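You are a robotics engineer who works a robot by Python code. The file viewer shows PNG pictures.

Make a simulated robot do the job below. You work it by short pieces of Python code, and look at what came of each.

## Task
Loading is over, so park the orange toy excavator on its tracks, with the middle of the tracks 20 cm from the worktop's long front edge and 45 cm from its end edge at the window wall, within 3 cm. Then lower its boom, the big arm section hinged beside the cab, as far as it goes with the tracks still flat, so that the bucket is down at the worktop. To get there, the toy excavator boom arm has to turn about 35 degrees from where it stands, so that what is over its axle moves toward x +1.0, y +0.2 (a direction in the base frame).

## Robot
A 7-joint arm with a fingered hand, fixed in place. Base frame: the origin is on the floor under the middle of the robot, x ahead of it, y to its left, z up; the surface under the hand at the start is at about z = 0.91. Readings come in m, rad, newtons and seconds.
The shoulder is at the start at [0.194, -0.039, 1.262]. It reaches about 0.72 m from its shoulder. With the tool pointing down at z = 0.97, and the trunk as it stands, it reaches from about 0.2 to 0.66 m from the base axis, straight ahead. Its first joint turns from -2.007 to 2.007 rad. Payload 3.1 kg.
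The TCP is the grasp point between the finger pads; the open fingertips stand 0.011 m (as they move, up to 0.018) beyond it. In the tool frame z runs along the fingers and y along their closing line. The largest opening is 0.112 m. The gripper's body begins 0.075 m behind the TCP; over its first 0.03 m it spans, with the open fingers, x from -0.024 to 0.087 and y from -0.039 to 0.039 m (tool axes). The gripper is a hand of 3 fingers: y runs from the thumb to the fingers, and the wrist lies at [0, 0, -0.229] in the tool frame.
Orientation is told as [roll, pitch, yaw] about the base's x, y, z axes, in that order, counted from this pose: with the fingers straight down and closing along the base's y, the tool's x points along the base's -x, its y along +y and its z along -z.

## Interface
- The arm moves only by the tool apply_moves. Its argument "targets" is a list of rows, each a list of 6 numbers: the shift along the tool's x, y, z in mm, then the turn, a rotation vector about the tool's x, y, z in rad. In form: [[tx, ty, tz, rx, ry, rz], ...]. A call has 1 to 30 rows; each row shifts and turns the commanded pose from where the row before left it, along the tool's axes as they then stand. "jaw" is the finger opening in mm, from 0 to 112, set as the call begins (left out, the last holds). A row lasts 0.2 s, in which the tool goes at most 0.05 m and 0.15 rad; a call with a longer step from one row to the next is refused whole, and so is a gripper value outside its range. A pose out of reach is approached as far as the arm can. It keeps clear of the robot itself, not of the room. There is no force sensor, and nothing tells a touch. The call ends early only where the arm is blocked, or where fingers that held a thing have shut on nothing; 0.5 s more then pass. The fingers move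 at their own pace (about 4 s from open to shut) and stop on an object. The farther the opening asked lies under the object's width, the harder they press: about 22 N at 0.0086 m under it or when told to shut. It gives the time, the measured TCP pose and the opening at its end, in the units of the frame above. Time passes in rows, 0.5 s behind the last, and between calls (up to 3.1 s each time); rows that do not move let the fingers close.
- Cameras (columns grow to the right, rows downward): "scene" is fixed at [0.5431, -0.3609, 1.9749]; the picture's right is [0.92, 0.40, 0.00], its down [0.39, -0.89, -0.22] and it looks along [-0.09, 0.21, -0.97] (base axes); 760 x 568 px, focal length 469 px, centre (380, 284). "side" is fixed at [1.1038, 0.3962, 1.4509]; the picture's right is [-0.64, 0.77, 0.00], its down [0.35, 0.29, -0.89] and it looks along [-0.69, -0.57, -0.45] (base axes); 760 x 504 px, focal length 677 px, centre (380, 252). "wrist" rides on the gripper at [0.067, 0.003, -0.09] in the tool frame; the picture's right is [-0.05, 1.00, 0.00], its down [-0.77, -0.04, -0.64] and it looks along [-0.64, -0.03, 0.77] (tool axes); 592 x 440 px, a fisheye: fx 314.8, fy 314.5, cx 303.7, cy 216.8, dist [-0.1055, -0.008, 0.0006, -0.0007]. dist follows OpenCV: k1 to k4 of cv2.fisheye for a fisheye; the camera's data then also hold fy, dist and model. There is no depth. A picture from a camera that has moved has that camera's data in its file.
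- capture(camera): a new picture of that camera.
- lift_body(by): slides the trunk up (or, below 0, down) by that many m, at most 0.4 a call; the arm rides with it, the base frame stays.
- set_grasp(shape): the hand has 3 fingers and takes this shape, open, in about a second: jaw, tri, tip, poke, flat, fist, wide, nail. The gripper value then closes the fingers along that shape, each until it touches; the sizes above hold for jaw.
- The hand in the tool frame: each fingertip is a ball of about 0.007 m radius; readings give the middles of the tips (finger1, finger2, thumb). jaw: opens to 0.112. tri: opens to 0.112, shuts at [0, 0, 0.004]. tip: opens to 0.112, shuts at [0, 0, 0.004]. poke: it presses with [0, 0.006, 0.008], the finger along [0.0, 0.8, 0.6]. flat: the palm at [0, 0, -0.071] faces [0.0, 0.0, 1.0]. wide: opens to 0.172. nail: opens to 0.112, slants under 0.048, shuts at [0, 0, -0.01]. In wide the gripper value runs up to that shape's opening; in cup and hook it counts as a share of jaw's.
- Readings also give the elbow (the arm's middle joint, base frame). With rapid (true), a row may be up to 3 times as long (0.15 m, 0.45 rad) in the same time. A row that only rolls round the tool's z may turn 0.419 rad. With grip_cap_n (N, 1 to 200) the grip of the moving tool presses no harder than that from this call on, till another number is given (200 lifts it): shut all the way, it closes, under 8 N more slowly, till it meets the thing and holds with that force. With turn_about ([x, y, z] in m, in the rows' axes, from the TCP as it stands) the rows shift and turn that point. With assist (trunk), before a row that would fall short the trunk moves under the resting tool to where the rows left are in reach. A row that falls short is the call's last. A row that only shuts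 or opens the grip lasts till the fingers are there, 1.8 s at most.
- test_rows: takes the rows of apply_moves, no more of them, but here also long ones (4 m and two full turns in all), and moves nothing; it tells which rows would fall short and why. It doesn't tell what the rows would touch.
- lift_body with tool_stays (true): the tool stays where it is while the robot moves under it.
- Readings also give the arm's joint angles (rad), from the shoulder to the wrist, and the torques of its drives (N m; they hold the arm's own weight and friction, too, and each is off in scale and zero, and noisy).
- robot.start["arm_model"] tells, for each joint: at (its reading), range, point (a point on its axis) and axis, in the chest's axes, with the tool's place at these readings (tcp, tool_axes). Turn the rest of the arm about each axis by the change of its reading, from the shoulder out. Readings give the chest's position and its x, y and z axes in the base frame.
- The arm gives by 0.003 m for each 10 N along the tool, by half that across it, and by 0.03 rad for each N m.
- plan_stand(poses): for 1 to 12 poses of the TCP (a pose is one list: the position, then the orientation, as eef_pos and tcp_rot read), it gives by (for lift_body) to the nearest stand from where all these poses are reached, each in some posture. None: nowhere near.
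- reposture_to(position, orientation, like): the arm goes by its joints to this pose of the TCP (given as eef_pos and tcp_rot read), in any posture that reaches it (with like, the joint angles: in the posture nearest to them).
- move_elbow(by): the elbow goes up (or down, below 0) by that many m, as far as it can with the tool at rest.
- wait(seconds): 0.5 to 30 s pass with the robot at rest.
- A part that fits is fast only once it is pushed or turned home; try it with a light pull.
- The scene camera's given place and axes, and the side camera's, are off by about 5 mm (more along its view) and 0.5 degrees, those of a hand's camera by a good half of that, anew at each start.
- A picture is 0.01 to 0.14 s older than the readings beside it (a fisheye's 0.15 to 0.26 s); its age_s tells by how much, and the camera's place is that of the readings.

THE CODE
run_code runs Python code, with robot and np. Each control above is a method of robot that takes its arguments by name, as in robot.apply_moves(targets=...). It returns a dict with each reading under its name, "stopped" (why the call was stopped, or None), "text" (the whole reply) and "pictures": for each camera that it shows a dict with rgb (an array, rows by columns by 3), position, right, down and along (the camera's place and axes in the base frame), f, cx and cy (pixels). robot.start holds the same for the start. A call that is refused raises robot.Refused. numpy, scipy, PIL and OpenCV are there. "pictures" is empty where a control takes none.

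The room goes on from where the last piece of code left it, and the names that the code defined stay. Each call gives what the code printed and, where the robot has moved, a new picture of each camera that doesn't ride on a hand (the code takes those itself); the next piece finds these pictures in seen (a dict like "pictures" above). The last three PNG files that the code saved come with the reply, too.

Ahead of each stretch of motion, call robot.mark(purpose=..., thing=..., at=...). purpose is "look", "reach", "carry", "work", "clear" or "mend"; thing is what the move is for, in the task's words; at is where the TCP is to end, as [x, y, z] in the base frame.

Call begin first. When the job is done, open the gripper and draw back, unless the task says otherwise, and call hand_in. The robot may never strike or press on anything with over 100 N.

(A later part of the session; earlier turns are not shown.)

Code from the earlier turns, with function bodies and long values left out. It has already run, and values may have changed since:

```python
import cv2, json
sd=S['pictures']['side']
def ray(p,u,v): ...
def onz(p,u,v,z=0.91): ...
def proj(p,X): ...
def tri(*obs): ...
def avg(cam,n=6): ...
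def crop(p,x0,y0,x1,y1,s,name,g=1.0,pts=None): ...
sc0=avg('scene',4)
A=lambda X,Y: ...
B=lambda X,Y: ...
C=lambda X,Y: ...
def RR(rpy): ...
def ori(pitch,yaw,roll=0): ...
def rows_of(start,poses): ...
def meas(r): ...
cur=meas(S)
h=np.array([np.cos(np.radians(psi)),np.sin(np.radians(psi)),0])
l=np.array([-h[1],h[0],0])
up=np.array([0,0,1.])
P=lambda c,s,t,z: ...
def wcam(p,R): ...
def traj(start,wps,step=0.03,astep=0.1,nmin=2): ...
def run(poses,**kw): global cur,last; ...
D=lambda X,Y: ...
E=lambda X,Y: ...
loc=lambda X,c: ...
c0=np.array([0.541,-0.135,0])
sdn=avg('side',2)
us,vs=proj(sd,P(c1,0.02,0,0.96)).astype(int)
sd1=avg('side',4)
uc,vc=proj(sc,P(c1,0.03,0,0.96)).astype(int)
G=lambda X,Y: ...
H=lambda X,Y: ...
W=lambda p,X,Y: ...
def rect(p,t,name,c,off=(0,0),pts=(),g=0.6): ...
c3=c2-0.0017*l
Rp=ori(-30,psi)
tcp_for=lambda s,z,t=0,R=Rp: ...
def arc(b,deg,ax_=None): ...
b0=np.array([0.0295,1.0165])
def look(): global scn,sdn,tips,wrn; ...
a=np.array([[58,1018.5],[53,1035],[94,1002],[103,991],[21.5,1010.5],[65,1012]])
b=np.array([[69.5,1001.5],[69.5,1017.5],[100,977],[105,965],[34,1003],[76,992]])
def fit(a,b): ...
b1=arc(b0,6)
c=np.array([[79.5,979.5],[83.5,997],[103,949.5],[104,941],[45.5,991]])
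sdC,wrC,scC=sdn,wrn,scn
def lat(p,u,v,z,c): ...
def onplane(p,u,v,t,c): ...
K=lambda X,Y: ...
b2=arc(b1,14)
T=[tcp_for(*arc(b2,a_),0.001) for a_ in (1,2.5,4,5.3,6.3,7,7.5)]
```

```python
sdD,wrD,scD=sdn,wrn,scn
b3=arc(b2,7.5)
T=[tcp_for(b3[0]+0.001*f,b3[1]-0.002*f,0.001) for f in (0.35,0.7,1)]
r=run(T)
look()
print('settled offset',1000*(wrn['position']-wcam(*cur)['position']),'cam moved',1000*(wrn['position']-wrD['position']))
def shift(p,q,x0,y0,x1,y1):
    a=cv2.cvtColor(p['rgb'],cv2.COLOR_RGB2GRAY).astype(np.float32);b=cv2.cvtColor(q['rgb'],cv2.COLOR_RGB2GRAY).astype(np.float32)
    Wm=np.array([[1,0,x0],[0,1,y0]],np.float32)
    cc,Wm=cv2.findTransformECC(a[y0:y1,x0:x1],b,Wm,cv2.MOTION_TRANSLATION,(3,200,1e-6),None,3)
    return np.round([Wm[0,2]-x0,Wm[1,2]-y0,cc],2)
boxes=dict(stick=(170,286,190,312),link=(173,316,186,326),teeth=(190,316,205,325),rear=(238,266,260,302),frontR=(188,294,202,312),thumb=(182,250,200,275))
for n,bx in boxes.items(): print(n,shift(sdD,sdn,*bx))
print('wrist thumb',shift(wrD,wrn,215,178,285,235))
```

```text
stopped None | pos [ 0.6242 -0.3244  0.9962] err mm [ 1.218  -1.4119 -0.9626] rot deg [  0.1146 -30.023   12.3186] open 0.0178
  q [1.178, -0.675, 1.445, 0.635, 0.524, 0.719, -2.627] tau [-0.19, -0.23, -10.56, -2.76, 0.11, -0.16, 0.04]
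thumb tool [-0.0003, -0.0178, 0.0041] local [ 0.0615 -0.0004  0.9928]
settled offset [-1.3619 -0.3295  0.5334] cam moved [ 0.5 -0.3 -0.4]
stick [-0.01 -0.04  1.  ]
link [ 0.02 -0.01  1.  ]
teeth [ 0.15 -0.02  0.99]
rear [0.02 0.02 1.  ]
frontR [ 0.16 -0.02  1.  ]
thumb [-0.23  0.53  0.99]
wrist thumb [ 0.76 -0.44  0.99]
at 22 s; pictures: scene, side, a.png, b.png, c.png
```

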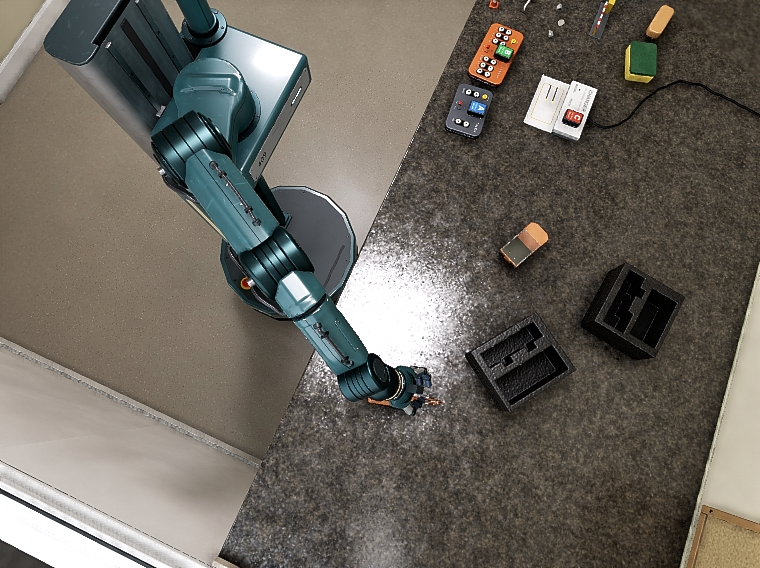

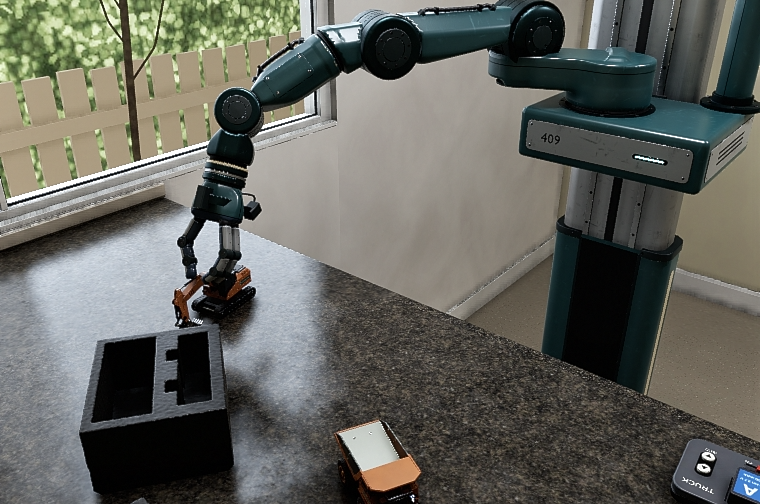

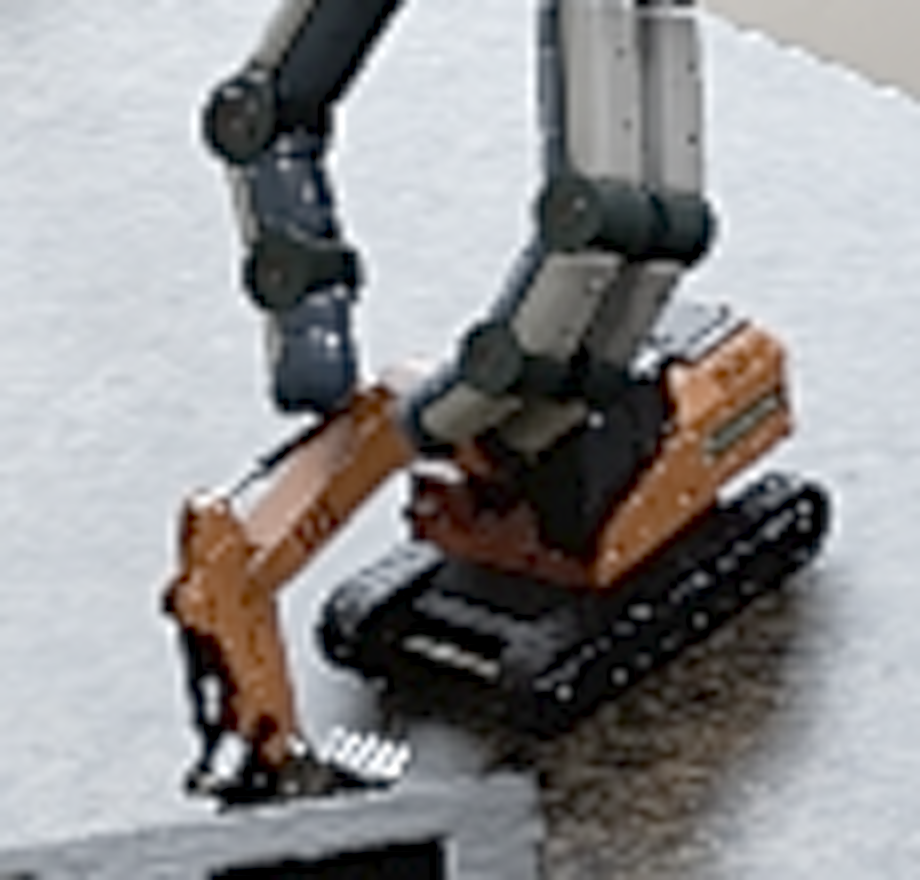

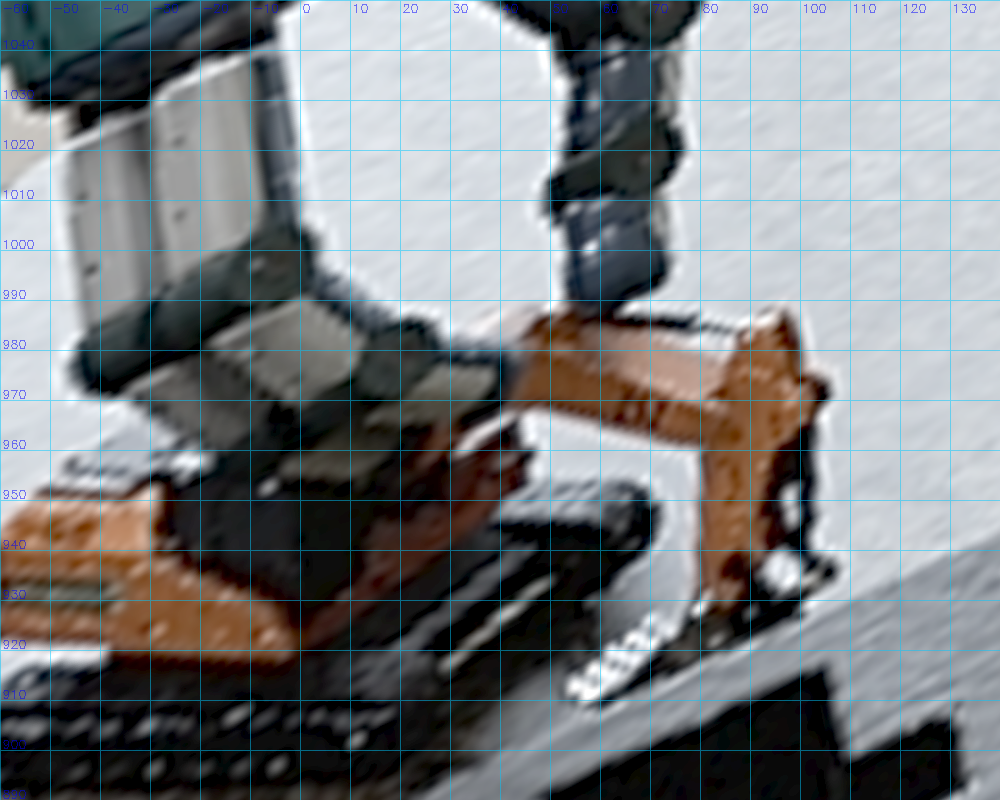

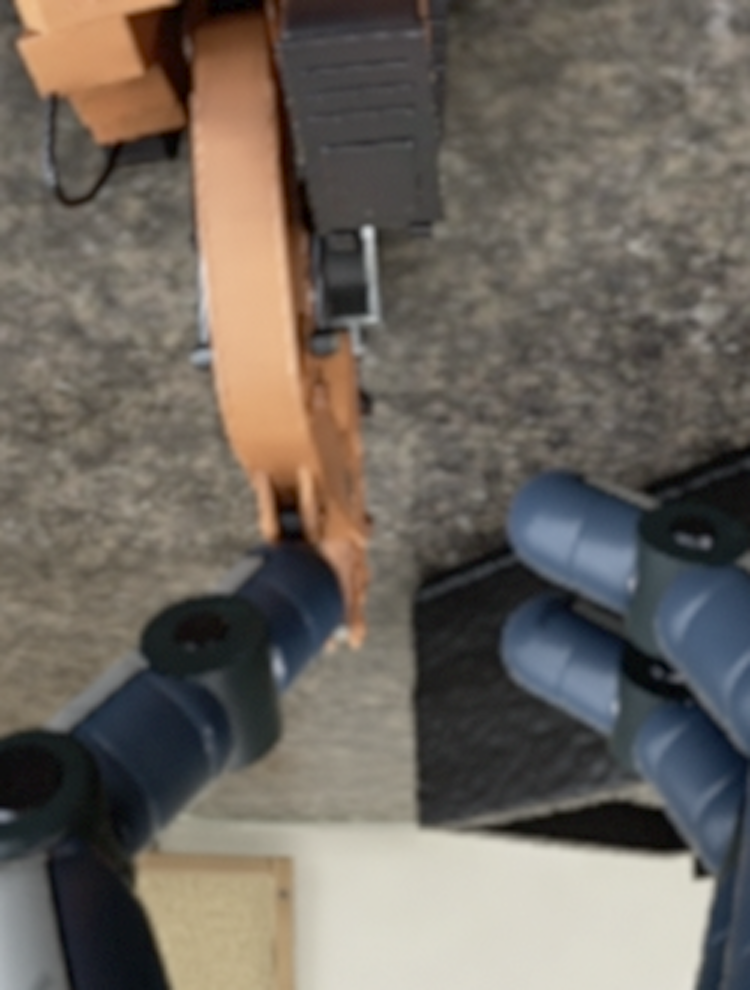

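```python
sdE,wrE,scE=sdn,wrn,scn
print('hand body side',shift(sdD,sdE,192,160,250,222))
print('wrist table',shift(wrD,wrE,325,20,420,130),'boom',shift(wrD,wrE,235,110,295,175),'cab',shift(wrD,wrE,262,5,315,75))
for nm,(p,q) in dict(parked_to_now=(sd1,sdE),C_to_now=(sdC,sdE)).items():
    print(nm,{n:shift(p,q,*bx) for n,bx in dict(rearL=(246,286,260,302),frontL=(210,305,228,322),frontR=(189,298,198,311)).items()})
print('px per mm back',proj(sd,P(c3,-0.001,0,0.92))-proj(sd,P(c3,0,0,0.92)),'up',proj(sd,P(c3,0,0,0.921))-proj(sd,P(c3,0,0,0.92)),'left',proj(sd,P(c3,0,0.001,0.92))-proj(sd,P(c3,0,0,0.92)))
crop(scE,uc-50,vc-35,uc+50,vc+35,10,'a.png',0.8)
crop(sdE,165,290,235,335,14,'b.png',0.5)
crop(wrE,250,55,330,150,9,'c.png',0.8)
```

```text
hand body side [-0.38  0.36  0.99]
wrist table [1.14 0.23 1.  ] boom [1.35 0.21 0.98] cab [ 1.78 -0.03  0.95]
parked_to_now {'rearL': array([ 1.04, -0.85,  0.99]), 'frontL': array([ 0.99, -0.82,  0.87]), 'frontR': array([ 0.74, -1.87,  0.93])}
C_to_now {'rearL': array([ 0.68, -0.34,  0.99]), 'frontL': array([ 0.67, -0.49,  0.84]), 'frontR': array([ 0.72, -0.46,  0.99])}
px per mm back [ 0.4225 -0.2984] up [-0.0683 -0.5644] left [0.5189 0.156 ]
at 22 s; pictures: a.png, b.png, c.png
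```

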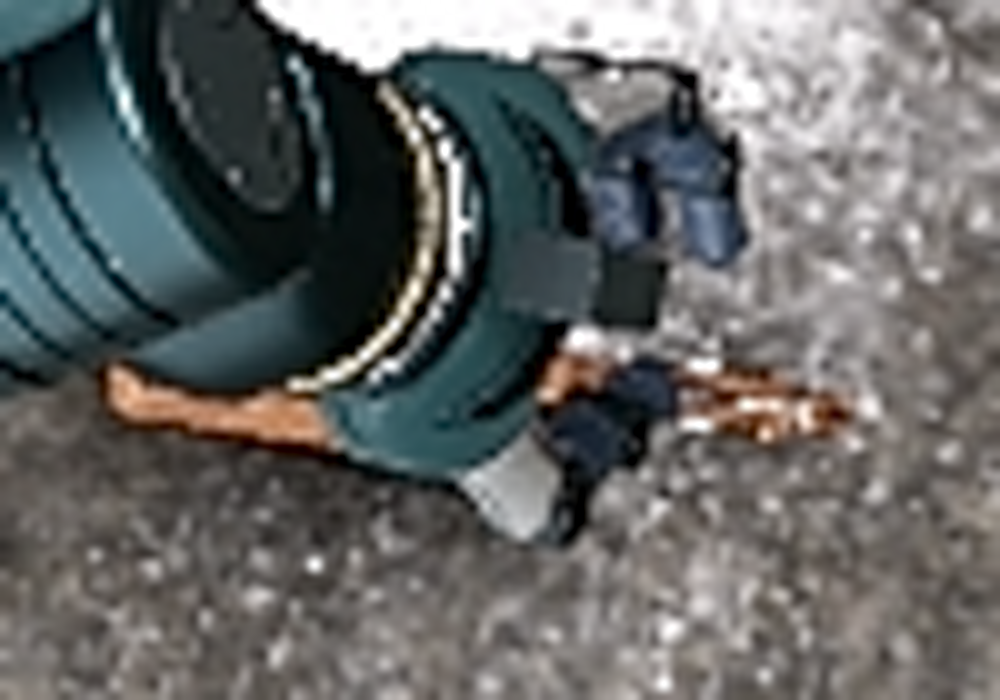

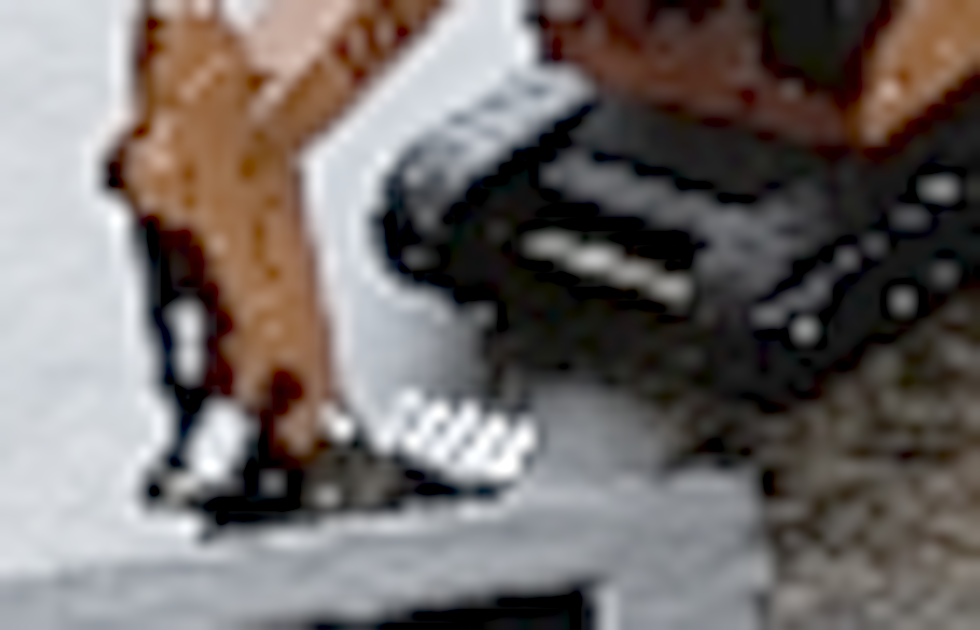

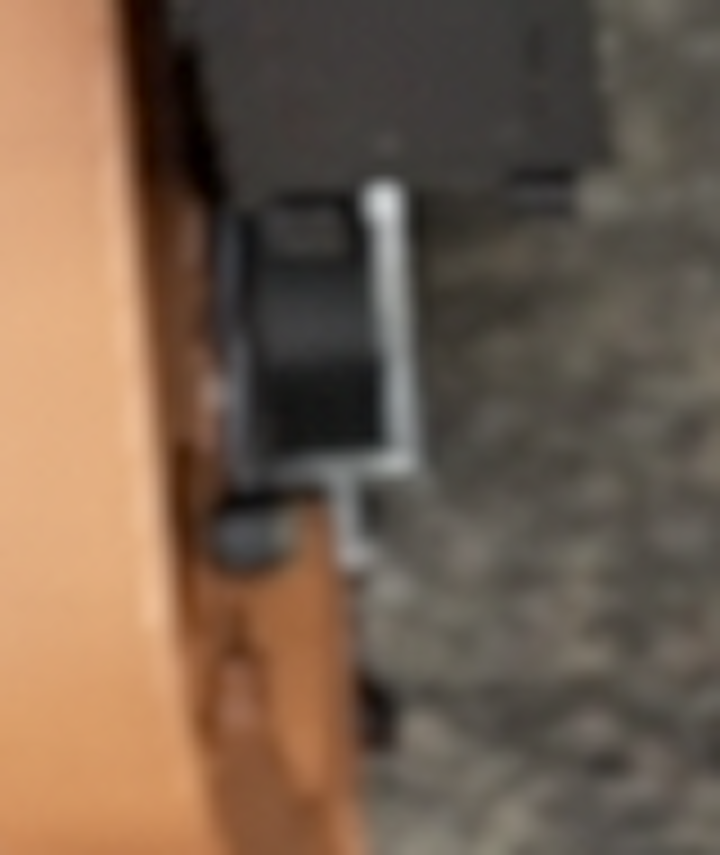

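```python
end=np.array([0.56,-0.21,1.10])
robot.mark(purpose='clear',thing='toy excavator boom',at=[float(x) for x in end])
p=cur[0]
r=run(traj(cur,[(p+0.022*up-0.002*h,Rp)],step=0.01))
r=run(traj(cur,[(end,Rp)],step=0.02),jaw=112)
sdF=avg('side',4); scF=avg('scene',4); wrF=avg('wrist',4)
for n,bx in boxes.items():
    if n!='thumb': print(n,shift(sdE,sdF,*bx))
crop(sdF,us-60,vs-45,us+55,vs+55,8,'a.png',0.6)
crop(scF,uc-50,vc-35,uc+50,vc+35,10,'b.png',0.7)
u,v=proj(wrF,P(c3,0.03,0,0.94)).astype(int); print(u,v)
xf,yf=max(u-80,0),max(v-80,0)
crop(wrF,xf,yf,u+80,v+80,6,'c.png',0.7)
```

```text
stopped None | pos [ 0.6217 -0.3238  1.0178] err mm [ 0.6743 -0.3961 -1.3626] rot deg [  0.     -30.1376  12.2613] open 0.0201
  q [1.218, -0.721, 1.379, 0.679, 0.508, 0.737, -2.601] tau [0.35, -0.8, -11.79, -3.07, 0.32, -0.36, -0.03]
stopped None | pos [ 0.5591 -0.2094  1.1003] err mm [-0.9  0.6  0.3] rot deg [ -0.0573 -29.9084  12.2613] open 0.1108
  q [1.684, -1.456, 0.918, 1.25, 0.436, 0.534, -2.342] tau [0.57, -0.69, -10.56, -2.97, 0.24, -0.34, -0.03]
stick [ 0.   -0.01  0.99]
link [-0.   -0.02  1.  ]
teeth [ 0.08 -0.04  0.99]
rear [0.03 0.02 1.  ]
frontR [ 0.12 -0.01  1.  ]
130 44
at 26 s; pictures: scene, side, a.png, b.png, c.png
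```

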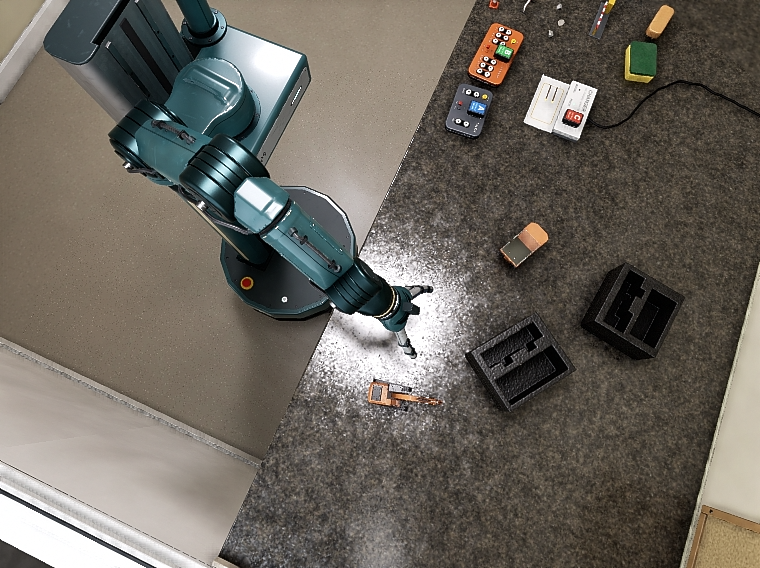

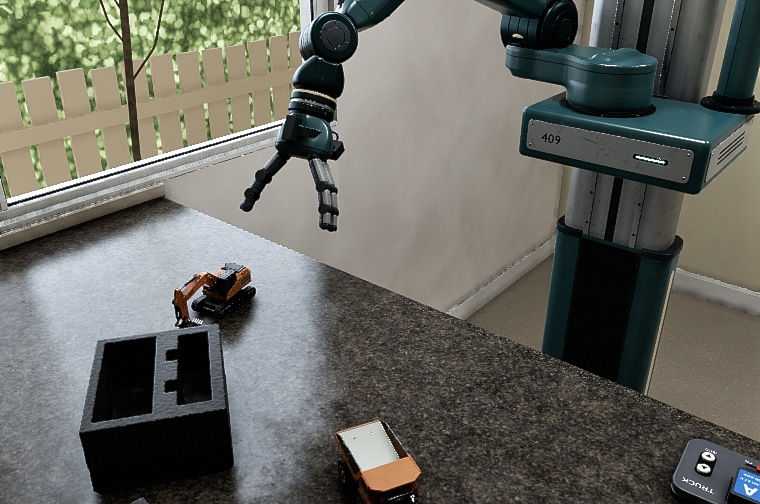

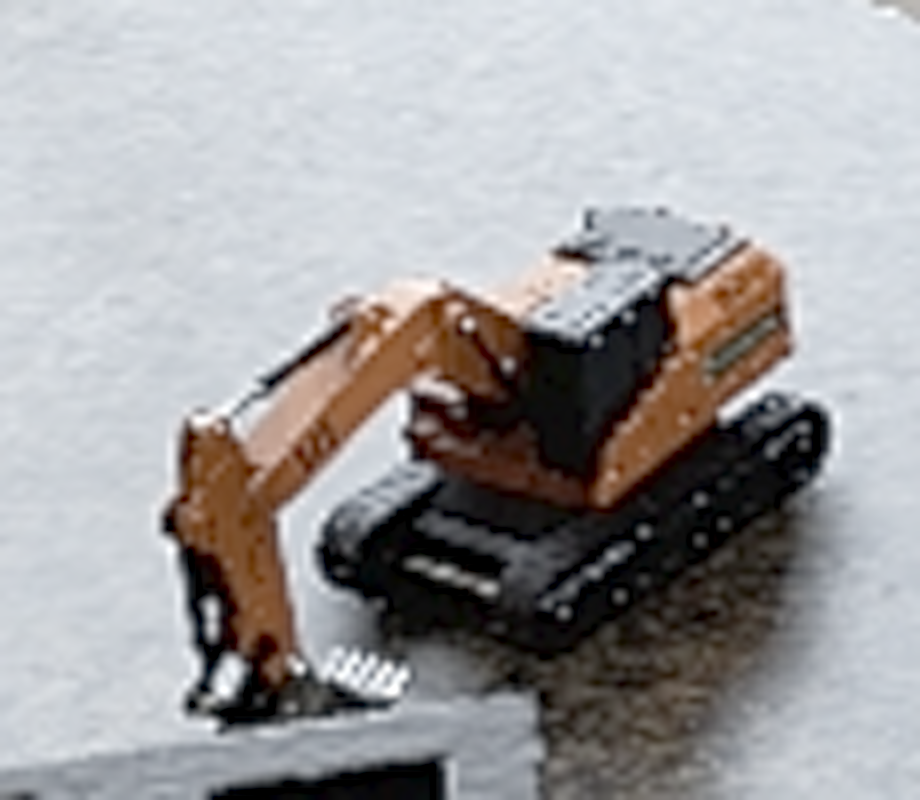

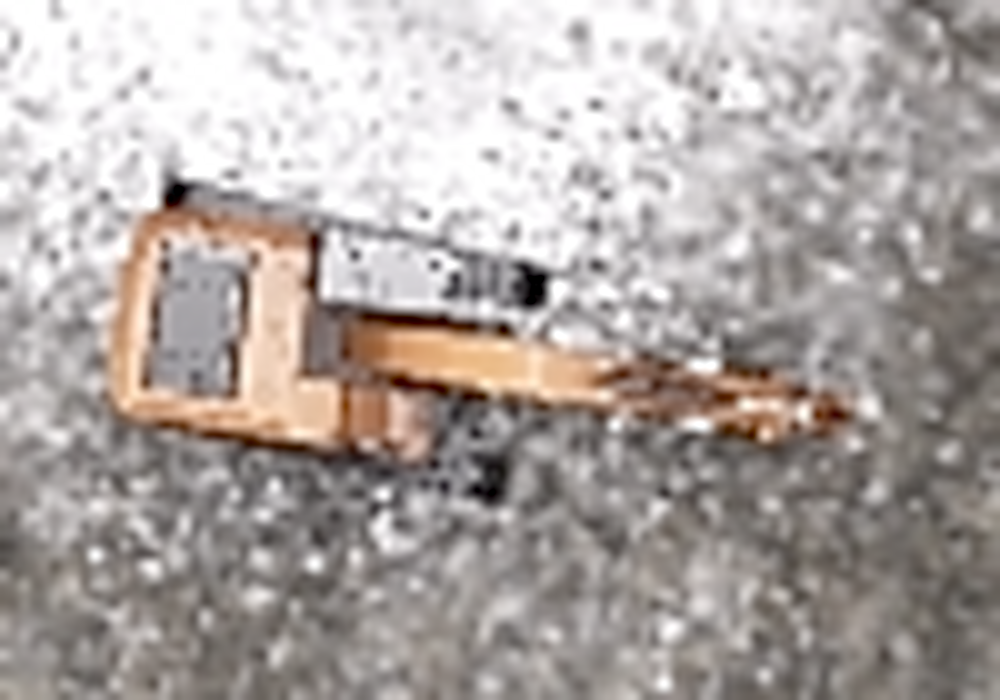

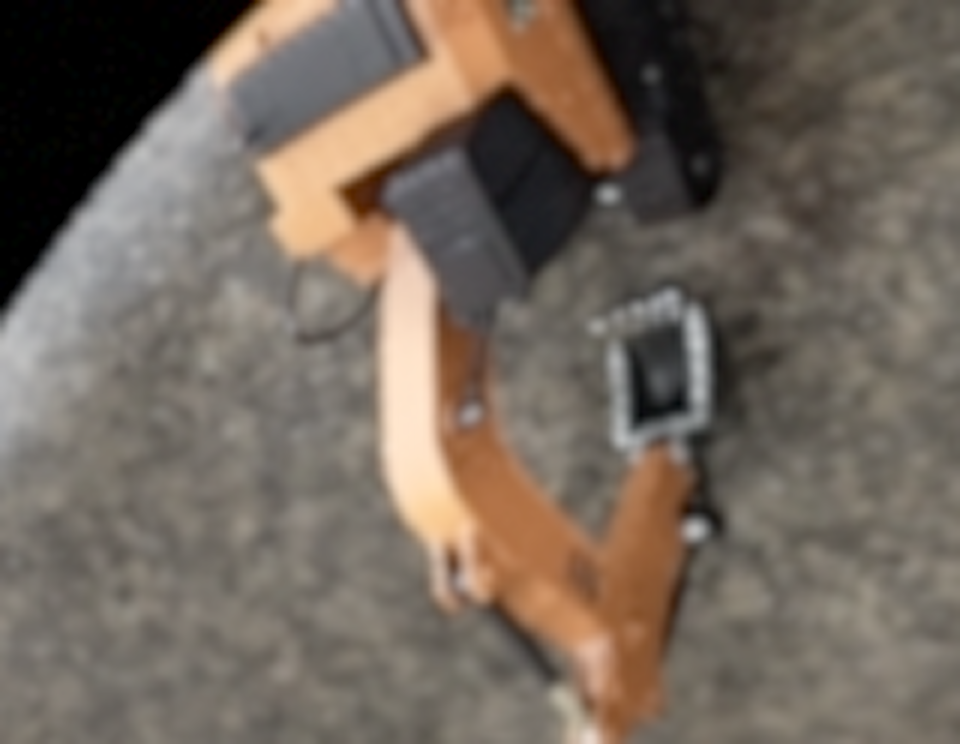

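```python
RL,FL,FR=[onz(*H(*q),z=0.92) for q in ((168,175),(550,268),(500,505))]
cen=(RL+FR)/2; print('centre',cen,'len',np.linalg.norm(FL-RL),'wid',np.linalg.norm(FL-FR))
print('from front edge',cen[0]-0.3695,'from upstand',cen[1]+0.795,'from wall',cen[1]+0.805)
Q=lambda X,Y:(wrF,xf+X/6-.5,yf+Y/6-.5); K2=lambda X,Y:(sd,us-60+X/8,vs-45+Y/8)
for n,o in dict(idler=[Q(702,162),K2(563,610)],houseFL=[Q(625,168),K2(600,507)],toothL=[Q(676,292),K2(408,675)],toothR=[Q(597,323),K2(338,650)],bucketTopL=[Q(704,423),K2(325,695)],link=[Q(698,528),K2(215,705)],pin=[Q(470,412),K2(466,322)],pivot=[Q(597,655),K2(258,495)]).items():
    X,e=tri(*o); print(n,loc(X,c3),e)
for n,bx in dict(truck=(495,218,552,272),foam1=(462,308,580,415),foam2=(578,258,690,362),remotes=(443,20,528,140),charger=(520,70,600,143)).items(): print(n,shift(sc0,scF,*bx))
# bucket depth under its left tooth, from the picture in which both showed
tooth=onplane(*K(388,718),0.0095,c3); bot=[onplane(*K(*q),0.0095,c3) for q in ((300,795),(325,788),(350,765))]
print('bottom under tooth now',[arc((b_-tooth)[[0,2]],8.6,np.zeros(2)) for b_ in bot])
```

```text
centre [ 0.5663 -0.3579  0.92  ] len 0.0862584249145532 wid 0.05156436596075376
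from front edge 0.1967845890296413 from upstand 0.43714341412917873 from wall 0.44714341412917874
idler [0.035  0.0273 0.9205] [array([-1.3,  1.1]), array([0.9, 0.6])]
houseFL [0.022  0.0258 0.9361] [array([ 0.1, -0.1]), array([-0., -0.])]
toothL [0.0618 0.0132 0.9175] [array([-1.1,  1. ]), array([0.8, 0.6])]
toothR [ 0.0626 -0.0021  0.9186] [array([-1.2,  1.1]), array([0.9, 0.7])]
bucketTopL [0.0846 0.0146 0.9272] [array([-0.4,  0.4]), array([0.4, 0.3])]
link [0.1034 0.008  0.9336] [array([-0.8,  0.8]), array([0.7, 0.5])]
pin [0.0331 0.0109 0.9753] [array([-1.5,  1.6]), array([0.9, 0.8])]
pivot [0.0892 0.0088 0.9708] [array([ 1.2, -1.2]), array([-0.7, -0.7])]
truck [ 0.   -0.03  1.  ]
foam1 [-0.   -0.02  1.  ]
foam2 [-0.  0.  1.]
remotes [ 0.   -0.01  0.99]
charger [-0.01  0.02  1.  ]
bottom under tooth now [array([ 0.023 , -0.0063]), array([ 0.0166, -0.0074]), array([ 0.0101, -0.0054])]
at 26 s; pictures: none, as the robot has not moved
```

Request:
hand_in()

```text
Handed in.
```

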